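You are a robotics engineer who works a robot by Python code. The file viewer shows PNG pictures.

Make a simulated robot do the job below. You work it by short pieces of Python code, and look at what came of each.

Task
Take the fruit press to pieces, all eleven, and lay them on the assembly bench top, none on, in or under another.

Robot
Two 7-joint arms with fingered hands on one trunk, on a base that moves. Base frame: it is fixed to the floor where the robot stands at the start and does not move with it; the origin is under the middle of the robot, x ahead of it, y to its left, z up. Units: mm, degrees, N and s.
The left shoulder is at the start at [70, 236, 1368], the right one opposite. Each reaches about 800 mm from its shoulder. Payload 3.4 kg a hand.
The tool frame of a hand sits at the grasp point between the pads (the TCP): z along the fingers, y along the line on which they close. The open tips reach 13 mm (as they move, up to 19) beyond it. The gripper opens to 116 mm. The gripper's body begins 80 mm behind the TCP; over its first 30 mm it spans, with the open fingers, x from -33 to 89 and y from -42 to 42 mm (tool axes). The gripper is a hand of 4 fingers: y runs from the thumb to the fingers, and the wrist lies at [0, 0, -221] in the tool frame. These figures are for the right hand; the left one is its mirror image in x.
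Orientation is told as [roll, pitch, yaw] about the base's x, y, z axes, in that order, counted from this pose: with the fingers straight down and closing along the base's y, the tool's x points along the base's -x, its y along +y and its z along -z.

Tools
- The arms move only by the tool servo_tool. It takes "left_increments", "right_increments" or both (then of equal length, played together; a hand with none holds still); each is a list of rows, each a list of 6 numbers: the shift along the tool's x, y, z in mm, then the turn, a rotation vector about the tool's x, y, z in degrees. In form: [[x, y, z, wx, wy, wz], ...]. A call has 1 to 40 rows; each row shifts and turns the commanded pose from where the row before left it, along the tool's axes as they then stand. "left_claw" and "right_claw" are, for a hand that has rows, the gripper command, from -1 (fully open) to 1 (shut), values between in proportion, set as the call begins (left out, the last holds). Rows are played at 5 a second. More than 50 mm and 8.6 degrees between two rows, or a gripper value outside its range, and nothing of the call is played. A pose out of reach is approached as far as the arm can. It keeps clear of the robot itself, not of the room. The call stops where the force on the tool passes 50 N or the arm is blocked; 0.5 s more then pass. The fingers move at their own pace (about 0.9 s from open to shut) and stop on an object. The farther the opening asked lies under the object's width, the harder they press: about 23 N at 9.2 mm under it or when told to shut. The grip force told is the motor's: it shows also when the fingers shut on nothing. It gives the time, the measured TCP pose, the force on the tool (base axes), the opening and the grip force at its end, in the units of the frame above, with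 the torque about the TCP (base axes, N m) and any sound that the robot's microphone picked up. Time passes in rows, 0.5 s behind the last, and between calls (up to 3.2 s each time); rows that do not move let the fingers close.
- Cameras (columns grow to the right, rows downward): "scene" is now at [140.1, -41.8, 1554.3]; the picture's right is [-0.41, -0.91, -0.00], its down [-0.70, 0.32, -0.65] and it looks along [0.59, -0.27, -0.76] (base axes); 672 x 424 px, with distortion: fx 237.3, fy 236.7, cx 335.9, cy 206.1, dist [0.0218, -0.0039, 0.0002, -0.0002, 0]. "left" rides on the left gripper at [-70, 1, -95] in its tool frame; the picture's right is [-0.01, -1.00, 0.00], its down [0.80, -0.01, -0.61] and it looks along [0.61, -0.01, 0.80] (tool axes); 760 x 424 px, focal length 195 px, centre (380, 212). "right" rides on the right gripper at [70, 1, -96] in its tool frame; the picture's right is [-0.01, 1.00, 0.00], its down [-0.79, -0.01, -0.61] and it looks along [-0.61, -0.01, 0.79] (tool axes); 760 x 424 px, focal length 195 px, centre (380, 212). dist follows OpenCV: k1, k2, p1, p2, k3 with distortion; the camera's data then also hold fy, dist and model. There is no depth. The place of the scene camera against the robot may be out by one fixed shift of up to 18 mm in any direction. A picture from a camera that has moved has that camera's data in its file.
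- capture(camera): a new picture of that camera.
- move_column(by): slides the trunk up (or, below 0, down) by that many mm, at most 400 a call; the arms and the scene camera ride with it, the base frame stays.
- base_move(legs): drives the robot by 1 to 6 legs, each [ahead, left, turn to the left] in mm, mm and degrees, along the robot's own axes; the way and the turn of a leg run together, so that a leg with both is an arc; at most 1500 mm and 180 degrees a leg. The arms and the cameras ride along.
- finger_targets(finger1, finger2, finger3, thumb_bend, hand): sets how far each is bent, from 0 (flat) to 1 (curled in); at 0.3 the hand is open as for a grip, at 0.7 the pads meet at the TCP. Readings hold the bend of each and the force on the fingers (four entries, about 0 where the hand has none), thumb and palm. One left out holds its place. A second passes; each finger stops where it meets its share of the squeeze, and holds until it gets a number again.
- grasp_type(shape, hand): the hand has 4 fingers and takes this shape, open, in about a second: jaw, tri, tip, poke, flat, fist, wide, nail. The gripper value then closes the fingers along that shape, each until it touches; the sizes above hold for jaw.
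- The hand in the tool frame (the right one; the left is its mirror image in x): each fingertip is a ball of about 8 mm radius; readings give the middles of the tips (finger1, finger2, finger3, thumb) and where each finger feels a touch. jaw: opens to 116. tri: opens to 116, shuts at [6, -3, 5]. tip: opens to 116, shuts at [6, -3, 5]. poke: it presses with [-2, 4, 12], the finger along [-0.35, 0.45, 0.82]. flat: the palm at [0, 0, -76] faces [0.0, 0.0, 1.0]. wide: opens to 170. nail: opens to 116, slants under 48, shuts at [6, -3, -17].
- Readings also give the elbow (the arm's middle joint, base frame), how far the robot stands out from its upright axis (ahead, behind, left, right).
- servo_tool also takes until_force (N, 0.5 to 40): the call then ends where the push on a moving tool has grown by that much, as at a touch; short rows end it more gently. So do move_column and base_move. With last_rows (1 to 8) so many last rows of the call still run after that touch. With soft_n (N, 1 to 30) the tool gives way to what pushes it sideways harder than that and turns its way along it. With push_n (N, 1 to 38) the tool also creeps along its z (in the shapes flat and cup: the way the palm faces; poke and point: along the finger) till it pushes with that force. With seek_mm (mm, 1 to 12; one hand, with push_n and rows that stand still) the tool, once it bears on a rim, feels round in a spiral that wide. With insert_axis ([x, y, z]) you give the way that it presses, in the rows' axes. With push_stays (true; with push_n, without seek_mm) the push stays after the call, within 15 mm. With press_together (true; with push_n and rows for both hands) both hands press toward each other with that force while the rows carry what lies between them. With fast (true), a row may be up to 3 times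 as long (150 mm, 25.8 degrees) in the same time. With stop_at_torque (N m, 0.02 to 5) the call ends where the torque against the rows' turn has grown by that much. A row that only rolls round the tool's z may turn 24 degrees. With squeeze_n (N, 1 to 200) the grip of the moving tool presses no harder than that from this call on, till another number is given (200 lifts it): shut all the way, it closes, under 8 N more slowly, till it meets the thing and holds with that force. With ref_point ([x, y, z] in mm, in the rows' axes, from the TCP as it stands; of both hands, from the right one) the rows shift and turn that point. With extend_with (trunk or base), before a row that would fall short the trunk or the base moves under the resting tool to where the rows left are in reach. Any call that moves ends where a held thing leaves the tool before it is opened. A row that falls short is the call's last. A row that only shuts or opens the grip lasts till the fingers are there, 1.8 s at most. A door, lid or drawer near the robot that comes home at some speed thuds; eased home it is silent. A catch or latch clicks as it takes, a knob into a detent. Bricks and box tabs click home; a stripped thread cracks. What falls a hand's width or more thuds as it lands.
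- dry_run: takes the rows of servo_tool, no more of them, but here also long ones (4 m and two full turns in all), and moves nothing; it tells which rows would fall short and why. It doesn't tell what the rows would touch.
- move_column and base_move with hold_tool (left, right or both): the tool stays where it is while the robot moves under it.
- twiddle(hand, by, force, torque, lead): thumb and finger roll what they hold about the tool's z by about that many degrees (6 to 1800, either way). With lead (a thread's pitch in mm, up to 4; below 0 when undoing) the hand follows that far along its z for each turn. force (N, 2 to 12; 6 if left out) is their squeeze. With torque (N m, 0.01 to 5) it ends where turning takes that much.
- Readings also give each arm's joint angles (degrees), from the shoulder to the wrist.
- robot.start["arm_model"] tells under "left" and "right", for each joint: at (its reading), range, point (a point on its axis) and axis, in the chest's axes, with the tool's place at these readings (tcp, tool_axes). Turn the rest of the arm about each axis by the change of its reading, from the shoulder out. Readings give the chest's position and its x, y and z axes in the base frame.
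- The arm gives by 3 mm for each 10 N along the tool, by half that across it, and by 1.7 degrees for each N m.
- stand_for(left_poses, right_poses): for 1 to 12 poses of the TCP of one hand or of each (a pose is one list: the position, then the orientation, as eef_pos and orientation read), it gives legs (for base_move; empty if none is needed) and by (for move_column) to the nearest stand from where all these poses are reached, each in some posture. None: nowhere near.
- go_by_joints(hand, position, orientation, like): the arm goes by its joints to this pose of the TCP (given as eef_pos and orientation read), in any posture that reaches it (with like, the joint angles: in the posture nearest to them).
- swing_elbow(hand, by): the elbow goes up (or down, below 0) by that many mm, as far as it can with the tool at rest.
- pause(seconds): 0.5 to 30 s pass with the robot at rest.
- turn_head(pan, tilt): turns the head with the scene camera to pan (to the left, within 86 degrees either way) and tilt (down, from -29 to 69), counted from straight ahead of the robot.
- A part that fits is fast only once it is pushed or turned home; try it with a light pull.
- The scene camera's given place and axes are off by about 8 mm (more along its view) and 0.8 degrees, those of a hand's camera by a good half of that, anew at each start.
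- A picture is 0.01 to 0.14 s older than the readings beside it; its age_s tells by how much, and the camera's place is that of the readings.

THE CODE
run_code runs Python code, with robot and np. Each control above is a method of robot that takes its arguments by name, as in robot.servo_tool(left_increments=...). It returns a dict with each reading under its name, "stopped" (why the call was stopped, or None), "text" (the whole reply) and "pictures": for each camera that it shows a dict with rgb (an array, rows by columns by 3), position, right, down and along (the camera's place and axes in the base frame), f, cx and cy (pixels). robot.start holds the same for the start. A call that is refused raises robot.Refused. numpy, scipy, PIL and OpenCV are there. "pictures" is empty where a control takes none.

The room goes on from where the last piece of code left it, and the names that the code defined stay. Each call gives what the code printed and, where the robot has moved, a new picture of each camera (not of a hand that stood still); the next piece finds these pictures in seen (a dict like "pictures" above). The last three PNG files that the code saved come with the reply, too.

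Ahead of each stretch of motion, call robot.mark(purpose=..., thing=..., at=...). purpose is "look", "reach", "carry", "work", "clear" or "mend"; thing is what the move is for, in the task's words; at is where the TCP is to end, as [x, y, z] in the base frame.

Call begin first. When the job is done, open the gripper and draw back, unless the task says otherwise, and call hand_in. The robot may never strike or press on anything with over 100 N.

Request:
begin()

```text
The code runs in /workdir/runs/start0.
time_s: 0.0
left_eef_pos: [346.9, -26.6, 1281.5]
left_orientation: [0.1, 0.1, 0.1]
left_wrist_force: [0.5, 0.3, -0.4]
left_wrist_torque: [0.04, -0.01, 0.01]
left_opening: 115.9
left_grip_force: 0.1
left_shape: jaw
left_bend: [0.3, 0.3, 0.3, 0.3]
left_finger forces: [0.0, 0.0, 0.1, 0.0, 0.1, 0.0]
left_fingertips: [[-18.5, 66.3, 5.3], [18.5, 66.1, 5.7], [19.2, -65.8, 4.5], [-18.8, -66.0, 5.0]]
left_joint angles: [108.5, 14.1, -82.7, 103.4, -69.8, 96.8, 1.7]
left_elbow: [325.2, 271.3, 1458.4]
right_eef_pos: [313.5, -357.7, 1272.3]
right_orientation: [0.1, 0.0, 0.0]
right_wrist_force: [1.1, -0.4, -0.6]
right_wrist_torque: [0.01, 0.03, -0.01]
right_opening: 115.8
right_grip_force: 0.0
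right_shape: jaw
right_bend: [0.3, 0.3, 0.3, 0.3]
right_finger forces: [0.0, 0.1, 0.0, 0.1, 0.0, 0.0]
right_fingertips: [[19.3, 66.1, 5.2], [-19.4, 66.0, 5.3], [-19.0, -66.3, 5.3], [19.5, -66.4, 4.2]]
right_joint angles: [28.0, 122.7, -13.6, 130.0, -56.7, 84.8, 116.5]
right_elbow: [29.5, -467.5, 1505.7]
trunk travel left (down, up): [-875.0, 65.0]
robot x, y, heading: [-2.8, 2.6, 0.0]
stands out: [443.0, 263.0, 325.0, 548.0]
chest position: [2.0, -2.2, 1368.4]
chest axes: [[1.0, 0.0, -0.0019], [0.0, 1.0, 0.0013], [0.0019, -0.0013, 1.0]]
head pan, tilt: [-24.4, 49.7]
at 0 s; pictures: scene, right, left
```

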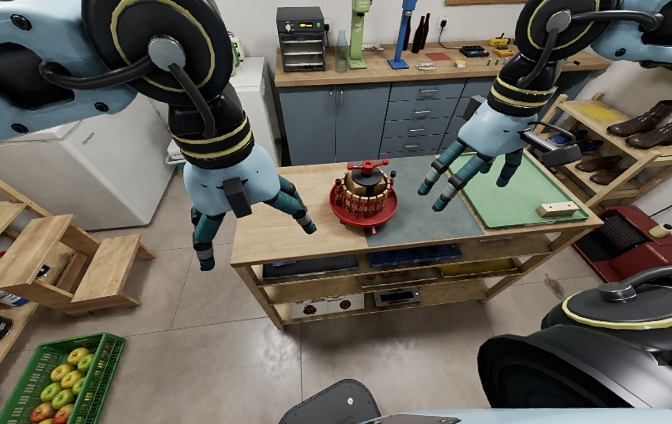

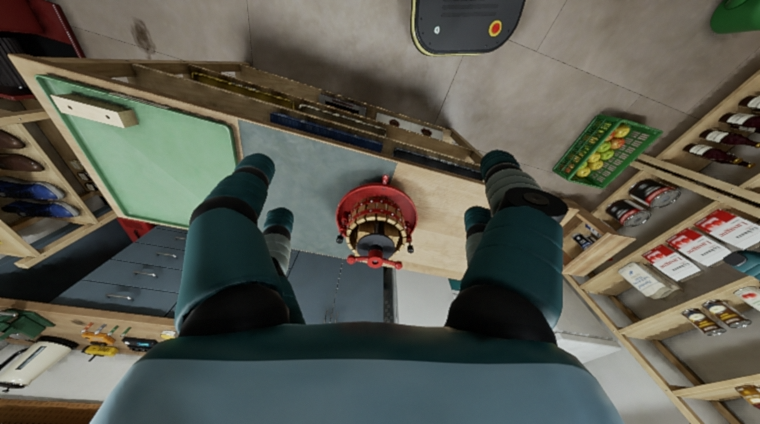

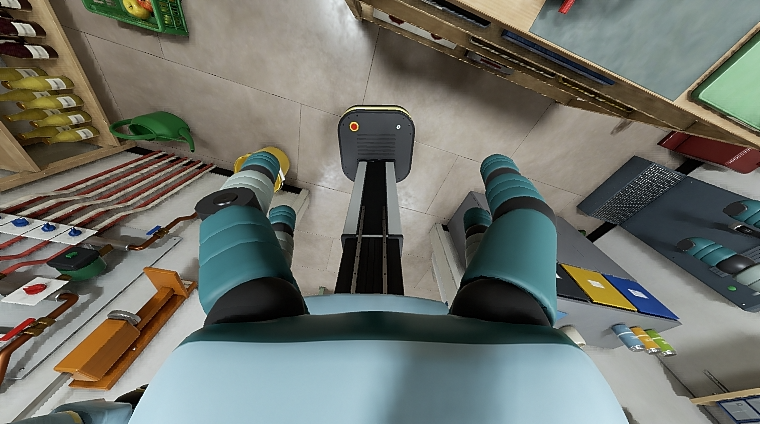

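```python
from PIL import Image
import cv2, json
print(robot.start.keys())
P=robot.start['pictures']
for k,v in P.items():
    print(k,{a:(b if a!='rgb' else b.shape) for a,b in v.items()})
def crop(p,box,s,name):
    im=Image.fromarray(p['rgb']).crop(box)
    im=im.resize((int(im.width*s),int(im.height*s)),Image.LANCZOS); im.save(name)
crop(P['scene'],(310,140,420,250),8,'a.png')
crop(P['right'],(320,165,440,285),8,'b.png')
crop(P['scene'],(200,120,640,350),3,'c.png')
print(robot.start['arm_model'])
```

```text
dict_keys(['stopped', 'text', 'time_s', 'left_eef_pos', 'left_orientation', 'left_wrist_force', 'left_wrist_torque', 'left_opening', 'left_grip_force', 'left_shape', 'left_bend', 'left_finger forces', 'left_fingertips', 'left_joint angles', 'left_elbow', 'right_eef_pos', 'right_orientation', 'right_wrist_force', 'right_wrist_torque', 'right_opening', 'right_grip_force', 'right_shape', 'right_bend', 'right_finger forces', 'right_fingertips', 'right_joint angles', 'right_elbow', 'trunk travel left (down, up)', 'robot x, y, heading', 'stands out', 'chest position', 'chest axes', 'head pan, tilt', 'pictures', 'arm_model'])
scene {'position': array([ 140.1,  -41.8, 1554.3]), 'right': array([-4.139e-01, -9.103e-01, -4.000e-04]), 'down': array([-0.6955,  0.3165, -0.6451]), 'along': array([ 0.5874, -0.2667, -0.7641]), 'f': 237.3, 'cx': 335.9, 'cy': 206.1, 'fy': 236.7, 'dist': array([ 0.0218, -0.0039,  0.0002, -0.0002,  0.    ]), 'model': 'radial', 'age_s': 0.047, 'rgb': (424, 672, 3)}
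right {'position': array([ 244.3, -358.6, 1368.4]), 'right': array([8.e-03, 1.e+00, 2.e-04]), 'down': array([ 0.7949, -0.0065,  0.6067]), 'along': array([ 0.6067, -0.0047, -0.7949]), 'f': 194.6, 'cx': 380.0, 'cy': 212.0, 'age_s': 0.018, 'rgb': (424, 760, 3)}
left {'position': array([ 416.3,  -26.3, 1377.7]), 'right': array([ 0.0095, -1.    , -0.002 ]), 'down': array([-0.794 , -0.0088,  0.6079]), 'along': array([-0.6079, -0.0043, -0.794 ]), 'f': 194.6, 'cx': 380.0, 'cy': 212.0, 'age_s': 0.029, 'rgb': (424, 760, 3)}
{'left': {'at': [108.46, 14.09, -82.75, 103.44, -69.76, 96.85, 1.72], 'range': [[-66.0, 170.0], [-23.0, 147.0], [-147.0, 147.0], [2.0, 144.0], [-164.0, 164.0], [-115.0, 115.0], [-172.0, 172.0]], 'point': [[67.4, 171.0, 0.0], [67.4, 237.9, -0.1], [142.9, 257.9, 25.2], [324.3, 277.1, 89.9], [348.3, 181.1, 111.6], [342.0, -23.7, 136.5], [342.2, -23.8, 81.5]], 'axis': [[0.0, -1.0, 0.0013], [-0.3184, 0.0013, 0.948], [-0.9194, -0.2439, -0.3085], [0.345, -0.1237, -0.9304], [0.0301, 0.9922, -0.1208], [0.9995, -0.03, 0.0027], [-0.0027, 0.0017, 1.0]], 'slides': [False, False, False, False, False, False, False], 'tcp': [342.6, -24.1, -84.9], 'tool_axes': [[-1.0, 0.0, -0.0027], [0.0, 1.0, -0.0017], [0.0027, -0.0017, -1.0]]}, 'right': {'at': [28.02, 122.67, -13.56, 130.02, -56.75, 84.79, 116.5], 'range': [[-66.0, 170.0], [-23.0, 147.0], [-147.0, 147.0], [2.0, 144.0], [-164.0, 164.0], [-115.0, 115.0], [-172.0, 172.0]], 'point': [[67.4, -167.3, 0.4], [67.4, -234.2, 0.5], [46.5, -303.3, 39.7], [25.1, -467.9, 139.2], [123.6, -445.6, 146.3], [307.6, -353.9, 127.9], [307.7, -353.9, 72.9]], 'axis': [[0.0, -1.0, 0.0013], [-0.8819, -0.0006, -0.4714], [-0.2544, -0.8412, 0.4772], [-0.179, 0.5259, 0.8315], [0.8914, 0.4443, -0.0891], [-0.4463, 0.8949, -0.0026], [0.0027, -0.0016, -1.0]],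 'slides': [False, False, False, False, False, False, False], 'tcp': [308.2, -354.2, -93.5], 'tool_axes': [[-1.0, -0.0001, -0.0027], [-0.0001, 1.0, -0.0016], [0.0027, -0.0016, -1.0]]}}
at 0 s; pictures: a.png, b.png, c.png
```

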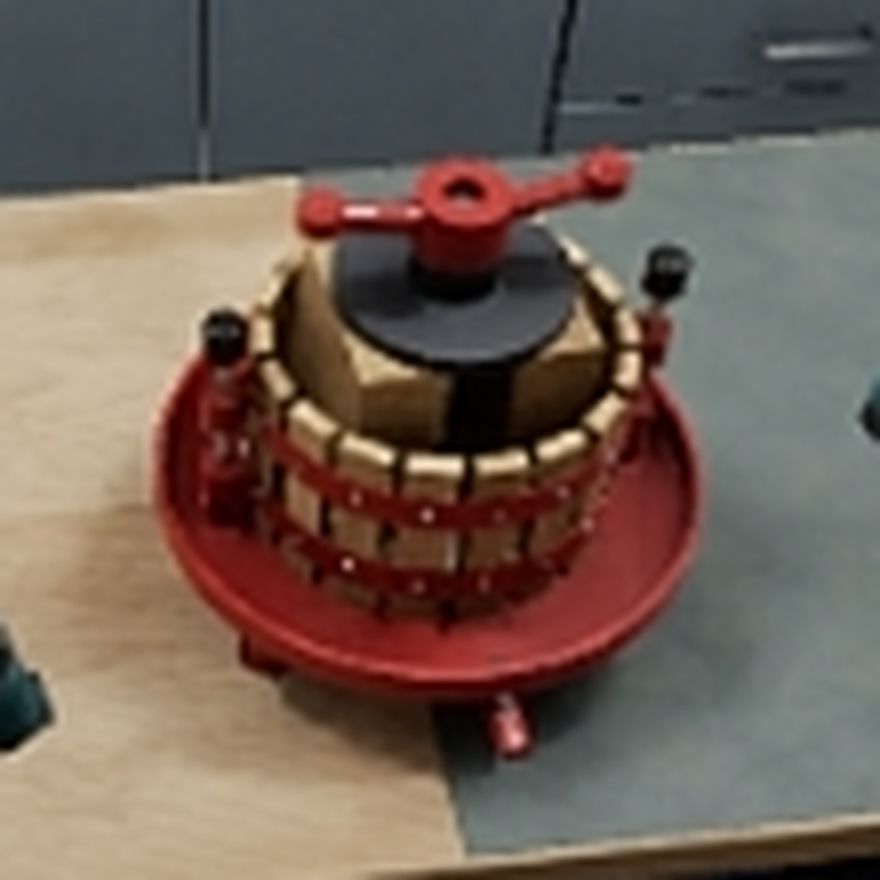

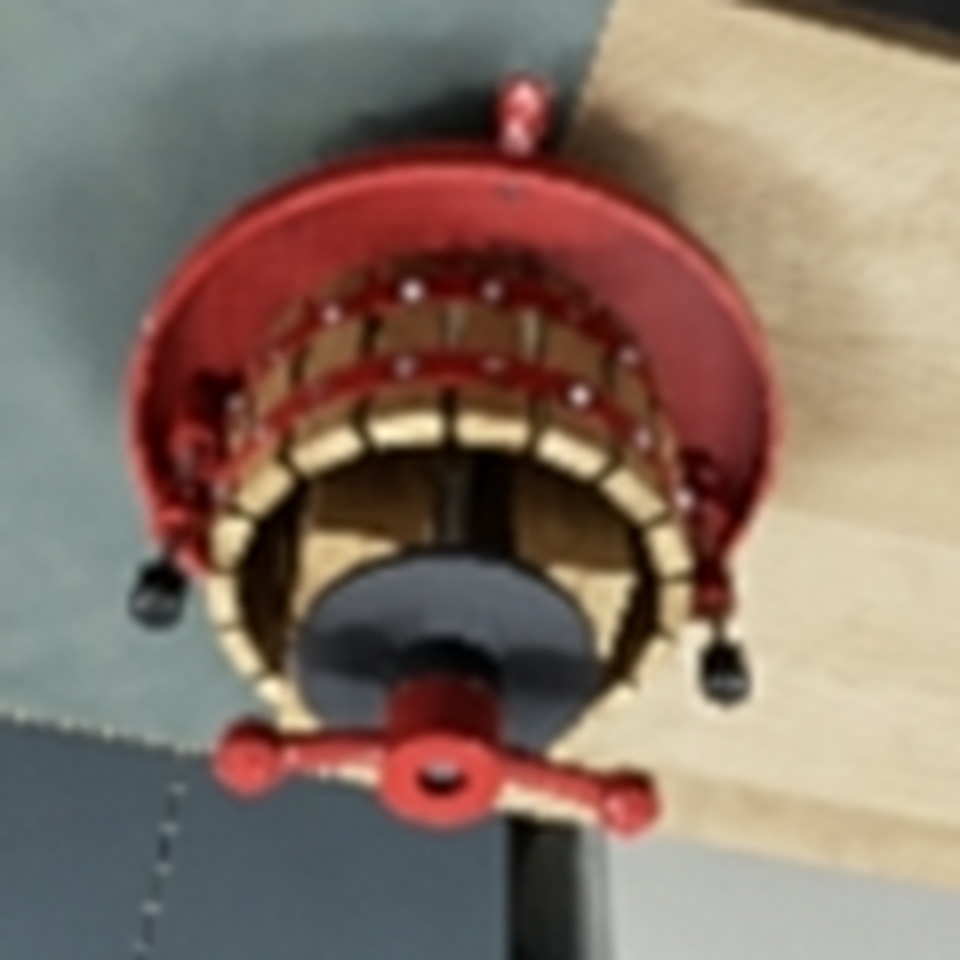

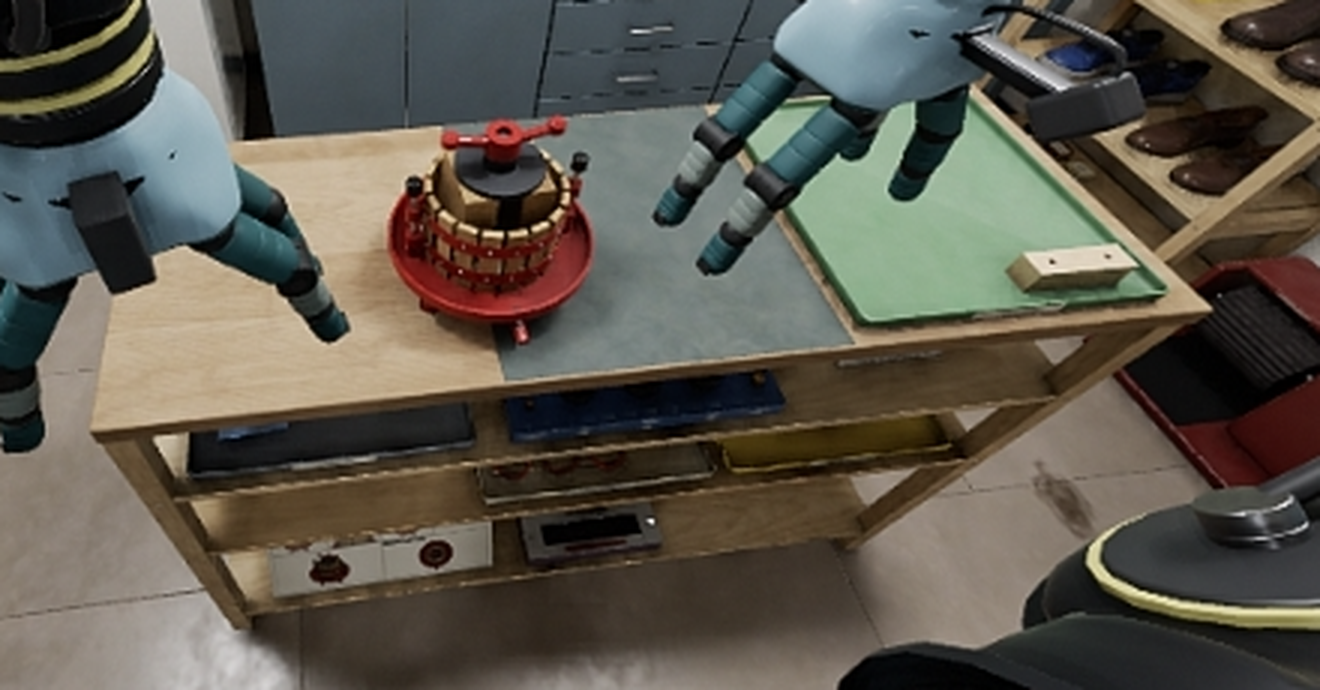

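```python
from scipy.spatial.transform import Rotation as Rot
np.set_printoptions(precision=1,suppress=True,linewidth=160)
def ray(p,u,v):
    if 'dist' in p and p.get('dist') is not None:
        K=np.array([[p['f'],0,p['cx']],[0,p.get('fy',p['f']),p['cy']],[0,0,1]])
        x,y=cv2.undistortPoints(np.array([[[u,v]]],float),K,np.array(p['dist'],float))[0,0]
    else:
        x=(u-p['cx'])/p['f'];y=(v-p['cy'])/p['f']
    d=np.array(p['along'])+x*np.array(p['right'])+y*np.array(p['down'])
    return np.array(p['position'],float),d/np.linalg.norm(d)
def proj(p,X):
    X=np.atleast_2d(np.array(X,float))-p['position']
    c=np.stack([X@p['right'],X@p['down'],X@p['along']],1)
    x=c[:,0]/c[:,2];y=c[:,1]/c[:,2]
    if p.get('dist') is not None:
        k1,k2,p1,p2,k3=p['dist'];r2=x*x+y*y;g=1+k1*r2+k2*r2**2+k3*r2**3
        x,y=x*g+2*p1*x*y+p2*(r2+2*x*x),y*g+p1*(r2+2*y*y)+2*p2*x*y
    return np.stack([p['cx']+p['f']*x,p['cy']+p.get('fy',p['f'])*y],1)
def tri(*obs):
    A=np.zeros((3,3));b=np.zeros(3);rs=[]
    for p,u,v in obs:
        o,d=ray(p,u,v);M=np.eye(3)-np.outer(d,d);A+=M;b+=M@o;rs.append((o,M))
    X=np.linalg.solve(A,b)
    return X,np.array([np.linalg.norm(M@(X-o)) for o,M in rs])
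def onz(p,u,v,z):
    o,d=ray(p,u,v);return o+d*(z-o[2])/d[2]
S,R_,L_=P['scene'],P['right'],P['left']
a=lambda x,y:(S,310+x/8-.5,140+y/8-.5)
b=lambda x,y:(R_,320+x/8-.5,165+y/8-.5)
for n,o in dict(nuttop=(a(463,188),b(440,775)),ballL=(a(320,212),b(628,803)),ballR=(a(605,173),b(248,762)),pinL=(a(224,335),b(724,673)),pinR=(a(666,270),b(157,595)),spout=(a(512,735),b(524,103))).items():
    print(n,*tri(*o))
c=lambda x,y:(S,200+x/3-.5,120+y/3-.5)
print('mat FR',*tri(c(853,343),(R_,238,120),(L_,673,103)))
print('mat FL',*tri(c(505,380),(R_,395,161),(L_,528,30)))
print('bench FR',*tri(c(1212,310),(R_,10,56)))
```

```text
nuttop [ 634.3 -376.1 1064. ] [3.9 3.9]
ballL [ 644.3 -317.7 1065.9] [2.9 2.9]
ballR [ 620.9 -433.  1065.8] [1.1 1.1]
pinL [ 651.  -280.1 1007.6] [3.5 3.5]
pinR [ 612.6 -469.7 1005.4] [2.5 2.5]
spout [ 499.2 -346.5  880.2] [2.8 2.8]
mat FR [ 348.2 -697.2  866.4] [4.4 0.7 3.7]
mat FL [ 470.1 -317.   846.6] [6.4 7.  3.6]
bench FR [  221.6 -1275.3   753.4] [2.7 2.7]
at 0 s; pictures: none, as the robot has not moved
```

```python
for z in (840,850,860):
    print(z)
    for n,o in dict(FL=c(92,432),FR=c(1212,310),BR=c(975,88),Bmid=c(240,143),matBL=c(443,127),matBR=c(708,105),matFL=c(505,380),matFR=c(853,343),trayFL=c(862,325),trayFR=c(1168,295)).items():
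        print('  ',n,onz(*o,z))
    print('R:',onz(R_,238,120,z),onz(R_,395,161,z),onz(R_,10,56,z),'L:',onz(L_,673,103,z),onz(L_,528,30,z))
crop(R_,(0,30,320,270),4,'a.png'); crop(L_,(340,0,760,160),3,'b.png'); crop(S,(280,230,520,330),5,'c.png')
```

```text
840
   FL [608.6 123.6 840. ]
   FR [  212.4 -1146.3   840. ]
   BR [  642.  -1279.2   840. ]
   Bmid [1008.2 -153.3  840. ]
   matBL [ 914.5 -451.4  840. ]
   matBR [ 787.1 -861.   840. ]
   matFL [ 478.9 -316.3  840. ]
   matFR [ 353.3 -716.8  840. ]
   trayFL [ 368.3 -746.8  840. ]
   trayFR [  248.4 -1122.5   840. ]
R: [ 354.2 -715.8  840. ] [ 465.3 -317.6  840. ] [  225.4 -1142.3   840. ] L: [ 345.9 -737.7  840. ] [ 472.2 -324.5  840. ]
850
   FL [602.1 121.3 850. ]
   FR [  211.4 -1130.8   850. ]
   BR [  635.  -1261.9   850. ]
   Bmid [ 996.1 -151.7  850. ]
   matBL [ 903.7 -445.7  850. ]
   matBR [ 778.  -849.5  850. ]
   matFL [ 474.1 -312.4  850. ]
   matFR [ 350.3 -707.3  850. ]
   trayFL [ 365.1 -736.9  850. ]
   trayFR [  246.8 -1107.3   850. ]
R: [ 352.1 -709.   850. ] [ 461.1 -318.3  850. ] [  225.8 -1127.5   850. ] L: [ 347.2 -724.5  850. ] [ 471.2 -319.   850. ]
860
   FL [595.5 119.  860. ]
   FR [  210.4 -1115.4   860. ]
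   BR [  627.9 -1244.6   860. ]
   Bmid [ 983.9 -150.2  860. ]
   matBL [ 892.9 -439.9  860. ]
   matBR [ 769. -838.  860.]
   matFL [ 469.4 -308.6  860. ]
   matFR [ 347.4 -697.9  860. ]
   trayFL [ 361.9 -727.1  860. ]
   trayFR [  245.3 -1092.2   860. ]
R: [ 350.1 -702.3  860. ] [ 457.  -319.1  860. ] [  226.2 -1112.6   860. ] L: [ 348.6 -711.3  860. ] [ 470.2 -313.5  860. ]
at 0 s; pictures: a.png, b.png, c.png
```

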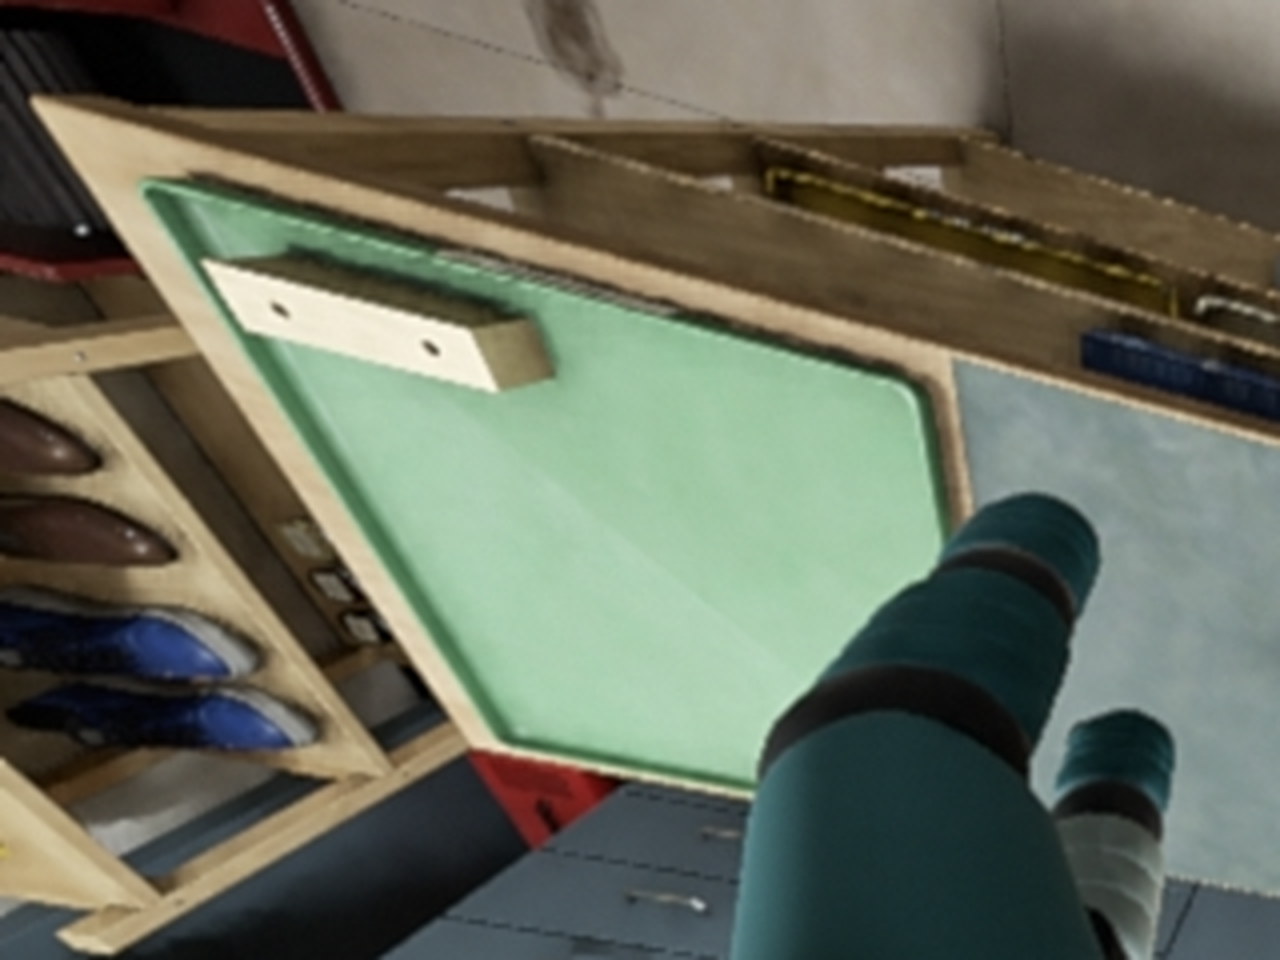

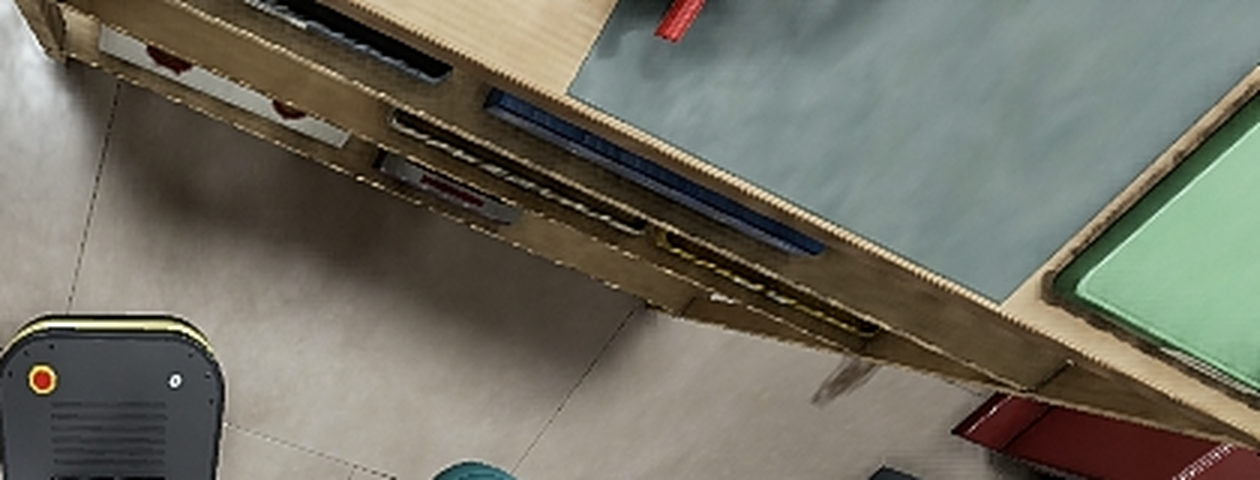

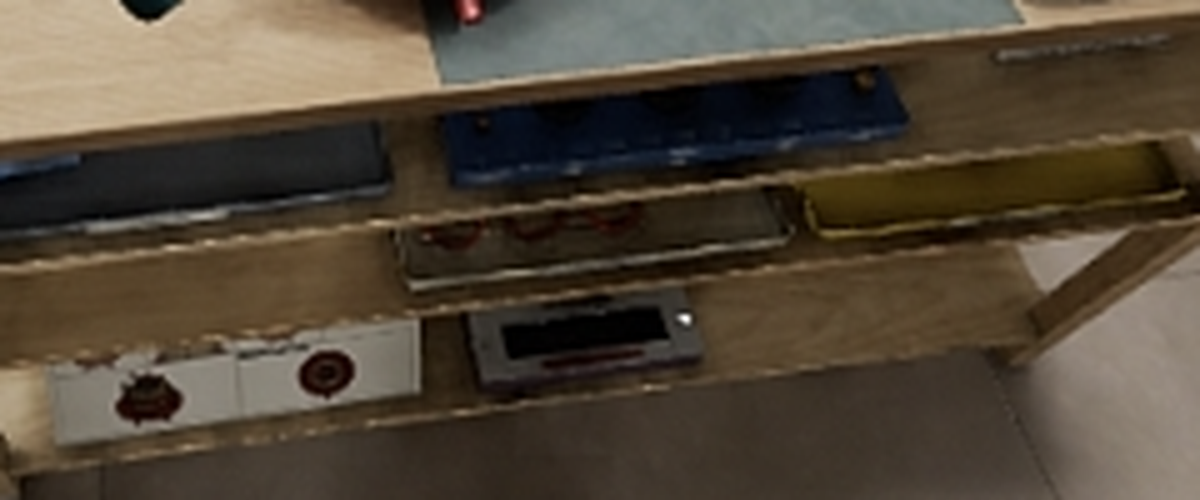

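```python
print('estop',*tri((L_,354,127),(R_,495,29)))
print('white',*tri((L_,398.5,127),(R_,436.5,30),(S,350,401)))
for z in (150,200,250):
    print(z,onz(L_,378,105,z),onz(R_,465,55,z),onz(L_,339,130,z),onz(L_,415,130,z))
AM=robot.start['arm_model']
def fk(hand,q):
    m=AM[hand];T=np.eye(4);pts=[]
    for i in range(7):
        ax=np.array(m['axis'][i],float);ax/=np.linalg.norm(ax);p=np.array(m['point'][i],float)
        pts.append(T[:3,:3]@p+T[:3,3])
        Rm=Rot.from_rotvec(ax*np.radians(q[i]-m['at'][i])).as_matrix()
        Ti=np.eye(4);Ti[:3,:3]=Rm;Ti[:3,3]=p-Rm@p;T=T@Ti
    return T[:3,:3]@np.array(m['tcp'])+T[:3,3], T[:3,:3]@np.array(m['tool_axes']).T, pts
for h in('left','right'):
    p,Rm,pts=fk(h,AM[h]['at']);print(h,p,np.linalg.norm(pts[3]-pts[1]),np.linalg.norm(pts[5]-pts[3]))
import inspect
print([m for m in dir(robot) if not m.startswith('_')])
```

```text
estop [138.8 114.4 273.1] [4.1 4.1]
white [ 136.8 -117.5  246.9] [10.9  3.3 11.8]
150 [229.8 -14.5 150. ] [214.8  56.3 150. ] [ 94.3 219.4 150. ] [  98.9 -237.2  150. ]
200 [237.4 -15.  200. ] [216.   39.3 200. ] [107.4 209.4 200. ] [ 111.8 -228.6  200. ]
250 [245.  -15.5 250. ] [217.2  22.2 250. ] [120.5 199.4 250. ] [ 124.7 -220.   250. ]
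left [342.6 -24.1 -84.9] 275.0168176675746 304.90242701559464
right [ 308.2 -354.2  -93.5] 275.0321253962889 304.8441241027945
['Refused', 'start']
at 0 s; pictures: none, as the robot has not moved
```

```python
R0=np.diag([-1.,1,-1])
def Rof(o): return Rot.from_euler('xyz',o,degrees=True).as_matrix()@R0
def oof(Rm): return Rot.from_matrix(Rm@R0).as_euler('xyz',degrees=True)
ST=dict(robot.start)
def upd(r):
    for k,v in r.items():
        if k!='pictures': ST[k]=v
    return r
def show(r=None,hands=('left','right')):
    r=r or ST
    print('t',r.get('time_s'),'stopped',r.get('stopped'),'base',r.get('robot x, y, heading'),'chest',r.get('chest position'))
    for h in hands:
        print(' ',h,'pos',r[h+'_eef_pos'],'ori',r[h+'_orientation'],'F',r[h+'_wrist_force'],'T',r[h+'_wrist_torque'],'open',r[h+'_opening'],'grip',r[h+'_grip_force'])
        print('     q',r[h+'_joint angles'],'ff',r[h+'_finger forces'],'elbow',r[h+'_elbow'])
robot.mark(purpose='reach',thing='fruit press',at=[560,-660,1200])
r=upd(robot.base_move(legs=[[216,-207,-17.3]]));print(r['text'][:600])
r=upd(robot.move_column(by=-60))
r=upd(robot.turn_head(pan=0,tilt=56));show(r)
```

```text
time_s: 2.2
left_eef_pos: [500.1, -367.1, 1282.8]
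left_orientation: [0.0, 0.0, -17.2]
left_wrist_force: [1.4, -0.3, 0.7]
left_wrist_torque: [0.01, 0.01, -0.02]
left_opening: 115.9
left_grip_force: 0.0
left_shape: jaw
left_bend: [0.3, 0.3, 0.3, 0.3]
left_finger forces: [0.1, 0.1, 0.1, 0.0, 0.0, 0.1]
left_fingertips: [[-18.5, 66.3, 5.3], [18.5, 66.1, 5.7], [19.2, -65.8, 4.5], [-18.8, -66.0, 5.0]]
left_joint angles: [108.5, 14.2, -82.7, 103.6, -69.7, 96.9, 1.8]
left_elbow: [574.0, -77.4, 1455.4]
right_eef_pos: [368.7, -673.4, 1274.8]
right_orientation: [0.0, 0.1, -17.0]
right_wrist_force: [-0.5, 
t 5.0 stopped None base [176.0, -247.8, -17.1] chest [180.6, -245.0, 1308.1]
  left pos [502.8, -371.3, 1221.4] ori [0.1, 0.1, -17.2] F [0.5, -0.5, -0.1] T [0.01, -0.01, 0.01] open 115.9 grip 0.1
     q [108.5, 14.1, -82.8, 103.4, -69.7, 96.8, 1.7] ff [0.0, 0.0, 0.0, 0.0, 0.0, 0.0] elbow [570.1, -77.5, 1398.7]
  right pos [371.0, -676.7, 1212.8] ori [0.1, 0.2, -17.0] F [0.6, -0.7, 0.2] T [0.01, -0.02, 0.0] open 115.8 grip 0.1
     q [27.8, 122.7, -13.4, 130.0, -56.7, 84.7, 116.5] ff [0.0, 0.0, 0.0, 0.0, 0.0, 0.0] elbow [69.0, -698.4, 1446.6]
at 5 s; pictures: scene, right, left
```

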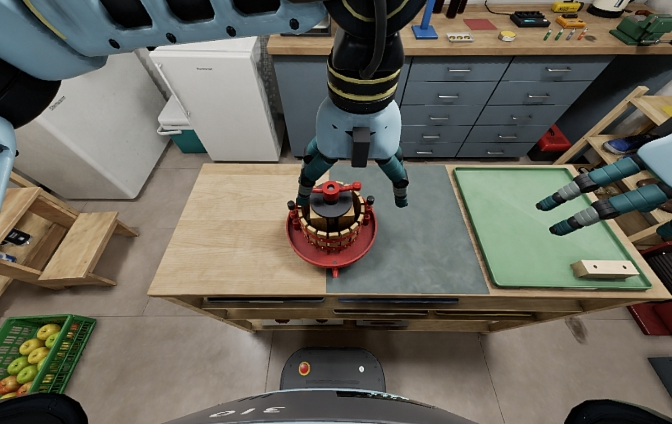

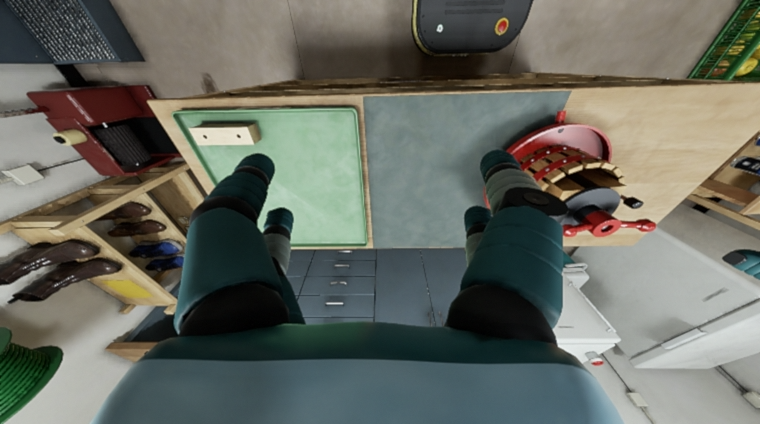

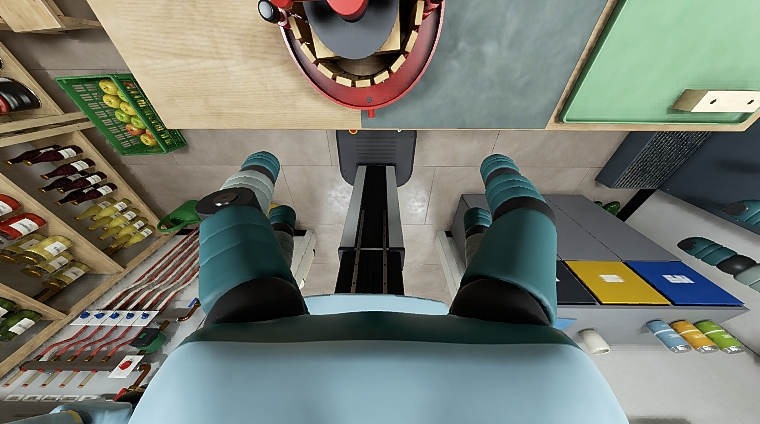

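```python
P1=dict(seen)
S1,R1,L1=P1['scene'],P1['right'],P1['left']
crop(S1,(275,170,390,285),8,'a.png')
crop(R1,(495,100,665,250),6,'b.png')
crop(L1,(250,0,460,135),6,'c.png')
for k,v in P1.items(): print(k,v['position'],v['along'])
```

```text
scene [ 310.7 -286.2 1484.3] [ 0.5 -0.2 -0.8]
right [ 306.  -656.7 1308.2] [ 0.6 -0.2 -0.8]
left [ 568.  -391.3 1316.8] [-0.6  0.2 -0.8]
at 5 s; pictures: a.png, b.png, c.png
```

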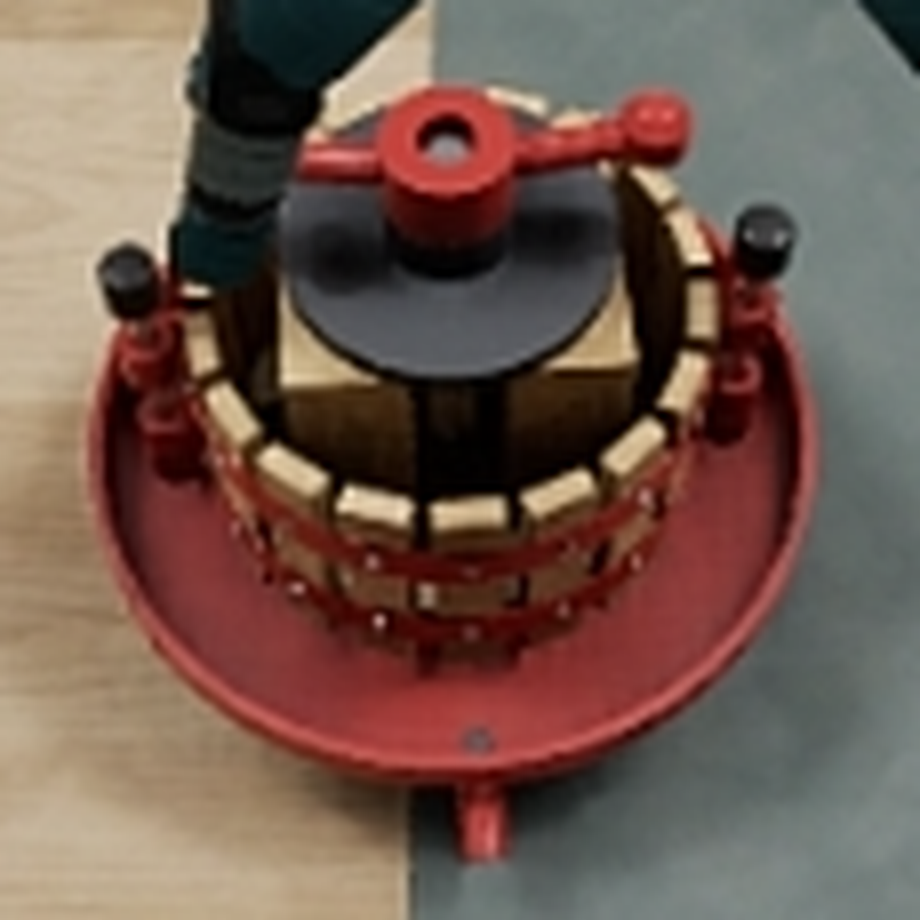

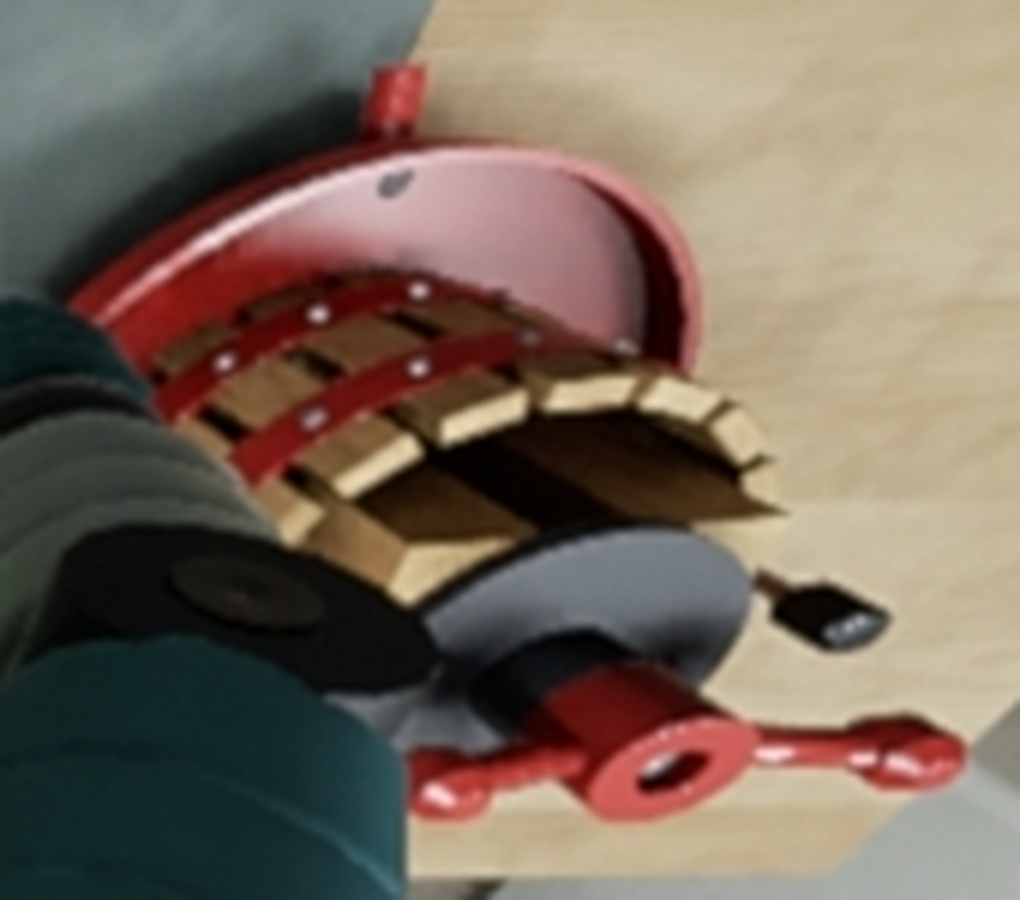

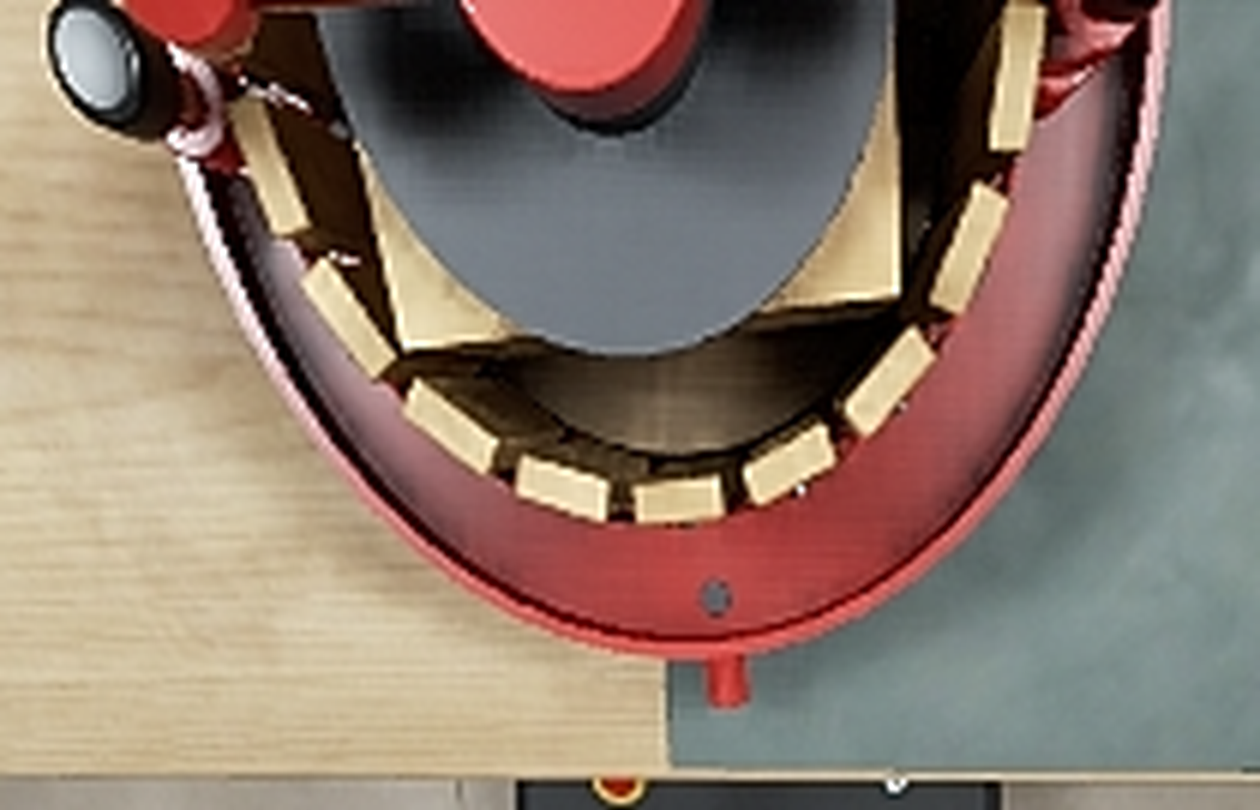

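```python
from scipy.optimize import least_squares
PIC={'S0':('scene',S),'R0':('right',R_),'L0':('left',L_),'S1':('scene',S1),'R1':('right',R1),'L1':('left',L1)}
OBS=[]
def add(pic,box,s,**pts):
    for n,(x,y) in pts.items(): OBS.append((pic,n,box[0]+x/s-.5,box[1]+y/s-.5))
add('S0',(310,140),8,nut=(463,188),ballL=(320,212),ballR=(605,173),pinL=(224,328),pinR=(667,262),matFL=(468,855),blkL=(358,383),blkR=(608,345),matBL=(300,177))
add('R0',(320,165),8,nut=(440,775),ballL=(628,803),ballR=(248,762),pinL=(725,683),pinR=(154,606),drain=(510,188),blkR=(312,530),blkL=(640,574))
add('R0',(0,30),4,matFR=(952,360),FR=(32,96),h1=(280,310),h2=(431,349))
add('S0',(200,120),3,matFR=(853,343),FR=(1212,310),FL=(92,432),h1=(1108,257),h2=(1055,262))
add('L0',(340,0),3,matFL=(567,93),matFR=(1000,302))
add('S1',(275,170),8,nut=(445,136),ballR=(657,127),pinL=(126,267),pinR=(766,229),drain=(478,740),blkL=(280,388),blkR=(638,364))
add('R1',(495,100),6,nut=(673,770),ballL=(912,753),pinL=(850,628),drain=(394,183),blkL=(790,513),blkR=(407,545))
add('L1',(250,0),6,pinL=(95,52),drain=(716,597),blkL=(405,351),blkR=(900,296),matFL=(672,766))
def corr(p,c):
    q=dict(p);M=np.stack([p['right'],p['down'],p['along']],1)
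    M2=M@Rot.from_rotvec(np.radians(c[:3])).as_matrix()
    q['right'],q['down'],q['along']=M2.T;q['position']=p['position']+M@c[3:6]
    return q
CAL={k:np.zeros(6) for k in('scene','right','left')}
def BA(verbose=True):
    names=sorted({o[1] for o in OBS if sum(1 for k in OBS if k[1]==o[1])>1})
    ob=[o for o in OBS if o[1] in names]
    X0=np.array([tri(*[(PIC[o[0]][1],o[2],o[3]) for o in ob if o[1]==n])[0] for n in names])
    cams=['scene','right','left'];sig={'scene':[.6]*3+[8]*3,'right':[.35]*3+[3]*3,'left':[.35]*3+[3]*3}
    def f(x):
        C={k:x[6*i:6*i+6] for i,k in enumerate(cams)};X=x[18:].reshape(-1,3)
        pc={k:corr(v[1],C[v[0]]) for k,v in PIC.items()}
        res=[(proj(pc[o[0]],X[names.index(o[1])])[0]-o[2:4])/0.5 for o in ob]
        return np.concatenate(res+[C[k]/sig[k] for k in cams])
    s=least_squares(f,np.r_[np.zeros(18),X0.ravel()],loss='soft_l1')
    for i,k in enumerate(cams): CAL[k]=s.x[6*i:6*i+6]
    PT={n:s.x[18:].reshape(-1,3)[i] for i,n in enumerate(names)}
    if verbose:
        print({k:np.round(v,2).tolist() for k,v in CAL.items()})
        rr=s.fun[:2*len(ob)].reshape(-1,2)*.5
        print('rms',np.sqrt((rr**2).mean()),[(o[0],o[1],np.round(e,1).tolist()) for o,e in zip(ob,rr) if np.abs(e).max()>1])
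        for n in names: print(n,PT[n])
    return PT
PT=BA()
```

```text
{'scene': [-0.09, 0.09, -0.43, 8.76, -0.92, 10.7], 'right': [-0.04, -0.98, 0.26, 4.4, 3.68, 3.04], 'left': [-0.03, -0.09, -0.06, 2.05, 3.91, 0.32]}
rms 0.2553333285989531 [('R0', 'blkL', [-1.2, 0.1])]
FR [  216.  -1127.6   858.9]
ballL [ 634.3 -322.1 1073.8]
ballR [ 610.3 -433.6 1074.7]
blkL [ 590.5 -320.  1021.4]
blkR [ 570.  -417.4 1021.7]
drain [ 519.3 -356.1  905.9]
h1 [  311.1 -1052.2   889.3]
h2 [ 333.9 -996.7  880.6]
matFL [ 466.4 -318.3  857.6]
matFR [ 350.4 -709.1  858.7]
nut [ 623.3 -378.  1073.2]
pinL [ 644.1 -286.4 1019.9]
pinR [ 605.9 -471.1 1017.7]
at 5 s; pictures: none, as the robot has not moved
```

```python
C=np.array([624.3,-378.4]);PY=-11.9   # press axis, press yaw
def W(u,v,z,yaw=None):
    a=np.radians(PY if yaw is None else yaw);return np.array([C[0]+u*np.cos(a)-v*np.sin(a),C[1]+u*np.sin(a)+v*np.cos(a),z])
def U(X,yaw=None):
    a=np.radians(PY if yaw is None else yaw);d=np.array(X)[:2]-C;return np.array([d[0]*np.cos(a)+d[1]*np.sin(a),-d[0]*np.sin(a)+d[1]*np.cos(a),X[2]])
def cur(h): return np.array(ST[h+'_eef_pos'],float),Rof(ST[h+'_orientation'])
def path(h,wps,blend=25,start=None):
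    """dense path through waypoints (pos, ori or R[, extra yaw turns]); corners rounded"""
    p0,Ra=start or cur(h);Ps=[p0];Rs=[Ra]
    for w in wps:
        p=np.array(w[0],float);Rb=Rs[-1] if w[1] is None else (np.array(w[1]) if np.ndim(w[1])==2 else Rof(w[1]))
        rv=Rot.from_matrix(Rb@Rs[-1].T).as_rotvec();ang=np.linalg.norm(rv)
        if len(w)>2 and w[2]*rv[2]<0: rv=rv/ang*(ang-2*np.pi);ang=np.linalg.norm(rv)
        pa,Rp=Ps[-1],Rs[-1];n=max(2,int(max(np.linalg.norm(p-pa),np.degrees(ang)*5)))
        for t in np.linspace(0,1,n+1)[1:]:
            Ps.append(pa+(p-pa)*t);Rs.append(Rot.from_rotvec(rv*t).as_matrix()@Rp)
    Ps=np.array(Ps)
    if blend and len(wps)>1:
        Q=Ps.copy()
        for i in range(len(Ps)):
            k=min(blend,i,len(Ps)-1-i);Q[i]=Ps[i-k:i+k+1].mean(0)
        Ps=Q
    return Ps,Rs
def need(pt,step=42,astep=8):
    Ps,Rs=pt
    d=np.linalg.norm(np.diff(Ps,axis=0),axis=1)/step
    a=np.degrees(Rot.from_matrix(np.array([Rs[i].T@Rs[i+1] for i in range(len(Rs)-1)])).magnitude())/astep
    return np.r_[0,np.cumsum(np.maximum(d,a)+1e-9)]
def rows_of(pt,n=None,step=42,astep=8,ease=True):
    Ps,Rs=pt;s=need(pt,step,astep)
    if n is None: n=int(np.ceil(s[-1]))+(2 if ease else 0)
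    w=np.ones(n)
    if ease and n>=4: w[0]=.5;w[-1]=.3;w[-2]=.7
    ss=np.r_[0,np.cumsum(w)]/w.sum()*s[-1];fi=np.interp(ss,s,np.arange(len(s)))
    PP=[];RR=[]
    for f in fi:
        i=min(int(f),len(s)-2);t=f-i
        PP.append(Ps[i]*(1-t)+Ps[i+1]*t);RR.append(Rs[i]@Rot.from_rotvec(Rot.from_matrix(Rs[i].T@Rs[i+1]).as_rotvec()*t).as_matrix())
    return [list(map(float,np.r_[RR[i].T@(PP[i+1]-PP[i]),np.degrees(Rot.from_matrix(RR[i].T@RR[i+1]).as_rotvec())])) for i in range(n)]
def plan(left=None,right=None,step=42,astep=8,blend=25,ease=True,hold=0):
    pts={h:path(h,w,blend) for h,w in(('left',left),('right',right)) if w}
    n=max(int(np.ceil(need(p,step,astep)[-1])) for p in pts.values())+(2 if ease else 0)
    return {h+'_increments':rows_of(p,n,step,astep,ease)+[[0.]*6]*hold for h,p in pts.items()}
def go(left=None,right=None,step=42,astep=8,blend=25,ease=True,hold=0,quiet=False,**kw):
    a=plan(left,right,step,astep,blend,ease,hold)
    r=upd(robot.servo_tool(**a,**kw))
    if not quiet or r['stopped']: show(r,[h for h,w in(('left',left),('right',right)) if w])
    snd={k:v for k,v in r.items() if 'sound' in k or 'heard' in k or 'micro' in k}
    if snd: print('SOUND',snd)
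    return r
def dry(left=None,right=None,**kw):
    r=robot.dry_run(**plan(left,right,**kw));print(r['text']);return r
r=dry(left=[(W(-20,230,1170),[0,0,PY+90])],right=[(W(0,0,1150),[0,0,PY+90])]);print(r.keys())
```

```text
every row is in reach
left fingertips at the last pose, as now bent (base frame): [[589.0, -115.0, 1166.0], [581.0, -152.0, 1166.0], [711.0, -180.0, 1166.0], [718.0, -142.0, 1166.0]]
right fingertips at the last pose, as now bent (base frame): [[556.0, -382.0, 1146.0], [564.0, -345.0, 1146.0], [693.0, -372.0, 1146.0], [685.0, -409.0, 1146.0]]
dict_keys(['stopped', 'text', 'every row is in reach', 'left fingertips at the last pose, as now bent (base frame)', 'right fingertips at the last pose, as now bent (base frame)', 'pictures'])
at 5 s; pictures: scene
```

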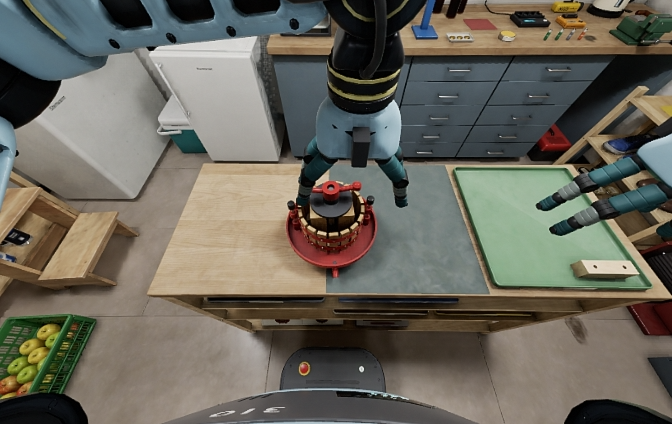

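```python
Lw=[(W(0,0,1135),[0,0,PY-90])];Rw=[(W(-10,-215,1120),[0,0,PY+90])]
r=dry(left=Lw,right=Rw)
if 'every row is in reach' in r['text']:
    robot.mark(purpose='reach',thing='wing nut of the fruit press',at=W(0,0,1135).tolist())
    r=go(left=Lw,right=Rw)
```

```text
every row is in reach
left fingertips at the last pose, as now bent (base frame): [[683.0, -409.0, 1131.0], [691.0, -372.0, 1131.0], [562.0, -344.0, 1131.0], [554.0, -382.0, 1131.0]]
right fingertips at the last pose, as now bent (base frame): [[502.0, -590.0, 1116.0], [510.0, -553.0, 1116.0], [639.0, -581.0, 1116.0], [631.0, -618.0, 1116.0]]
t 8.9 stopped None base [176.0, -247.8, -17.1] chest [180.9, -245.8, 1307.8]
  left pos [621.2, -378.0, 1136.1] ori [0.3, 0.2, -101.8] F [0.1, -0.2, -0.8] T [-0.01, -0.01, 0.01] open 115.9 grip 0.0
     q [94.8, 15.7, -87.0, 87.8, -85.9, 94.5, -102.4] ff [0.1, 0.0, 0.1, 0.0, 0.1, 0.0] elbow [586.7, -72.2, 1331.3]
  right pos [572.2, -585.2, 1119.4] ori [-0.2, -0.3, 77.8] F [0.8, 0.5, 0.3] T [0.02, 0.02, 0.0] open 115.8 grip 0.0
     q [-48.4, 140.4, 43.1, 102.9, -61.9, 68.1, 39.9] ff [0.0, 0.1, 0.1, 0.0, 0.0, 0.0] elbow [298.9, -692.5, 1443.3]
at 9 s; pictures: scene, right, left
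```

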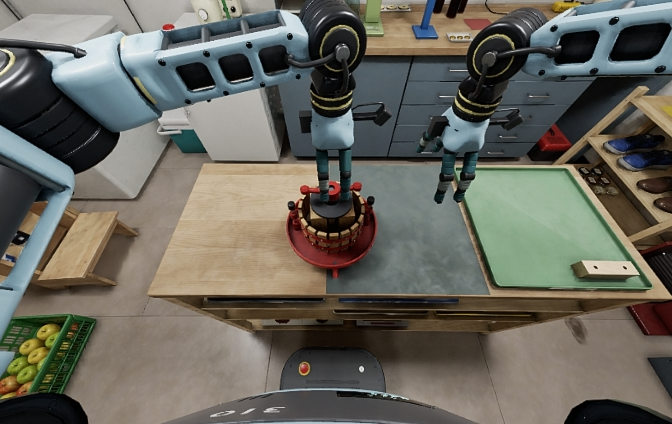

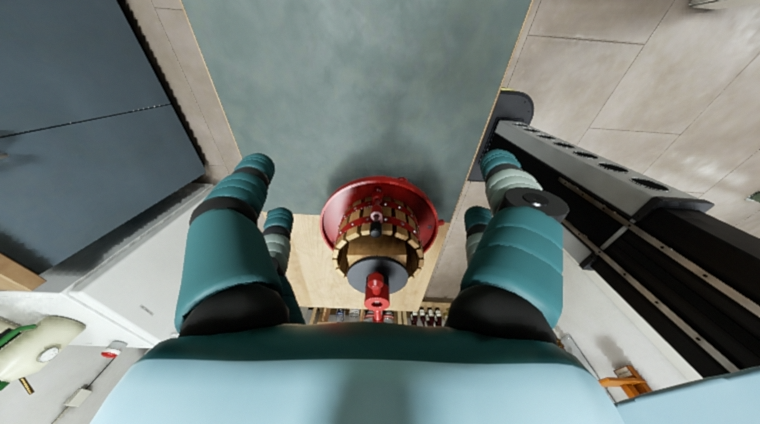

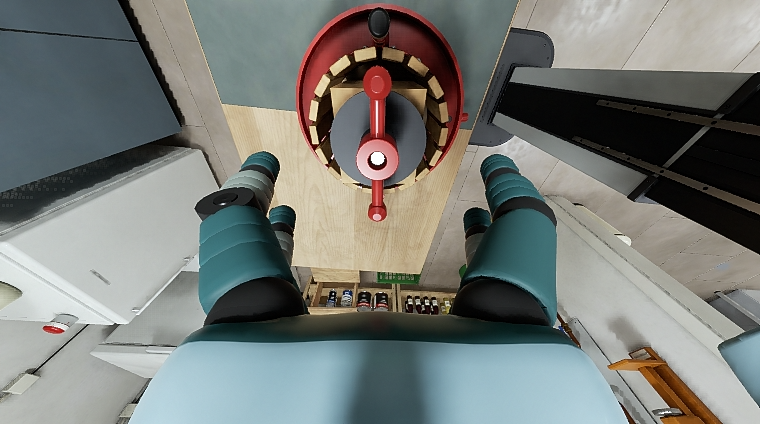

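```python
P2=dict(seen);S2,R2,L2=P2['scene'],P2['right'],P2['left']
crop(L2,(290,0,475,230),5,'a.png')
crop(R2,(310,165,450,330),7,'b.png')
crop(L2,(345,125,410,190),14,'c.png')
```

```text
at 9 s; pictures: a.png, b.png, c.png
```

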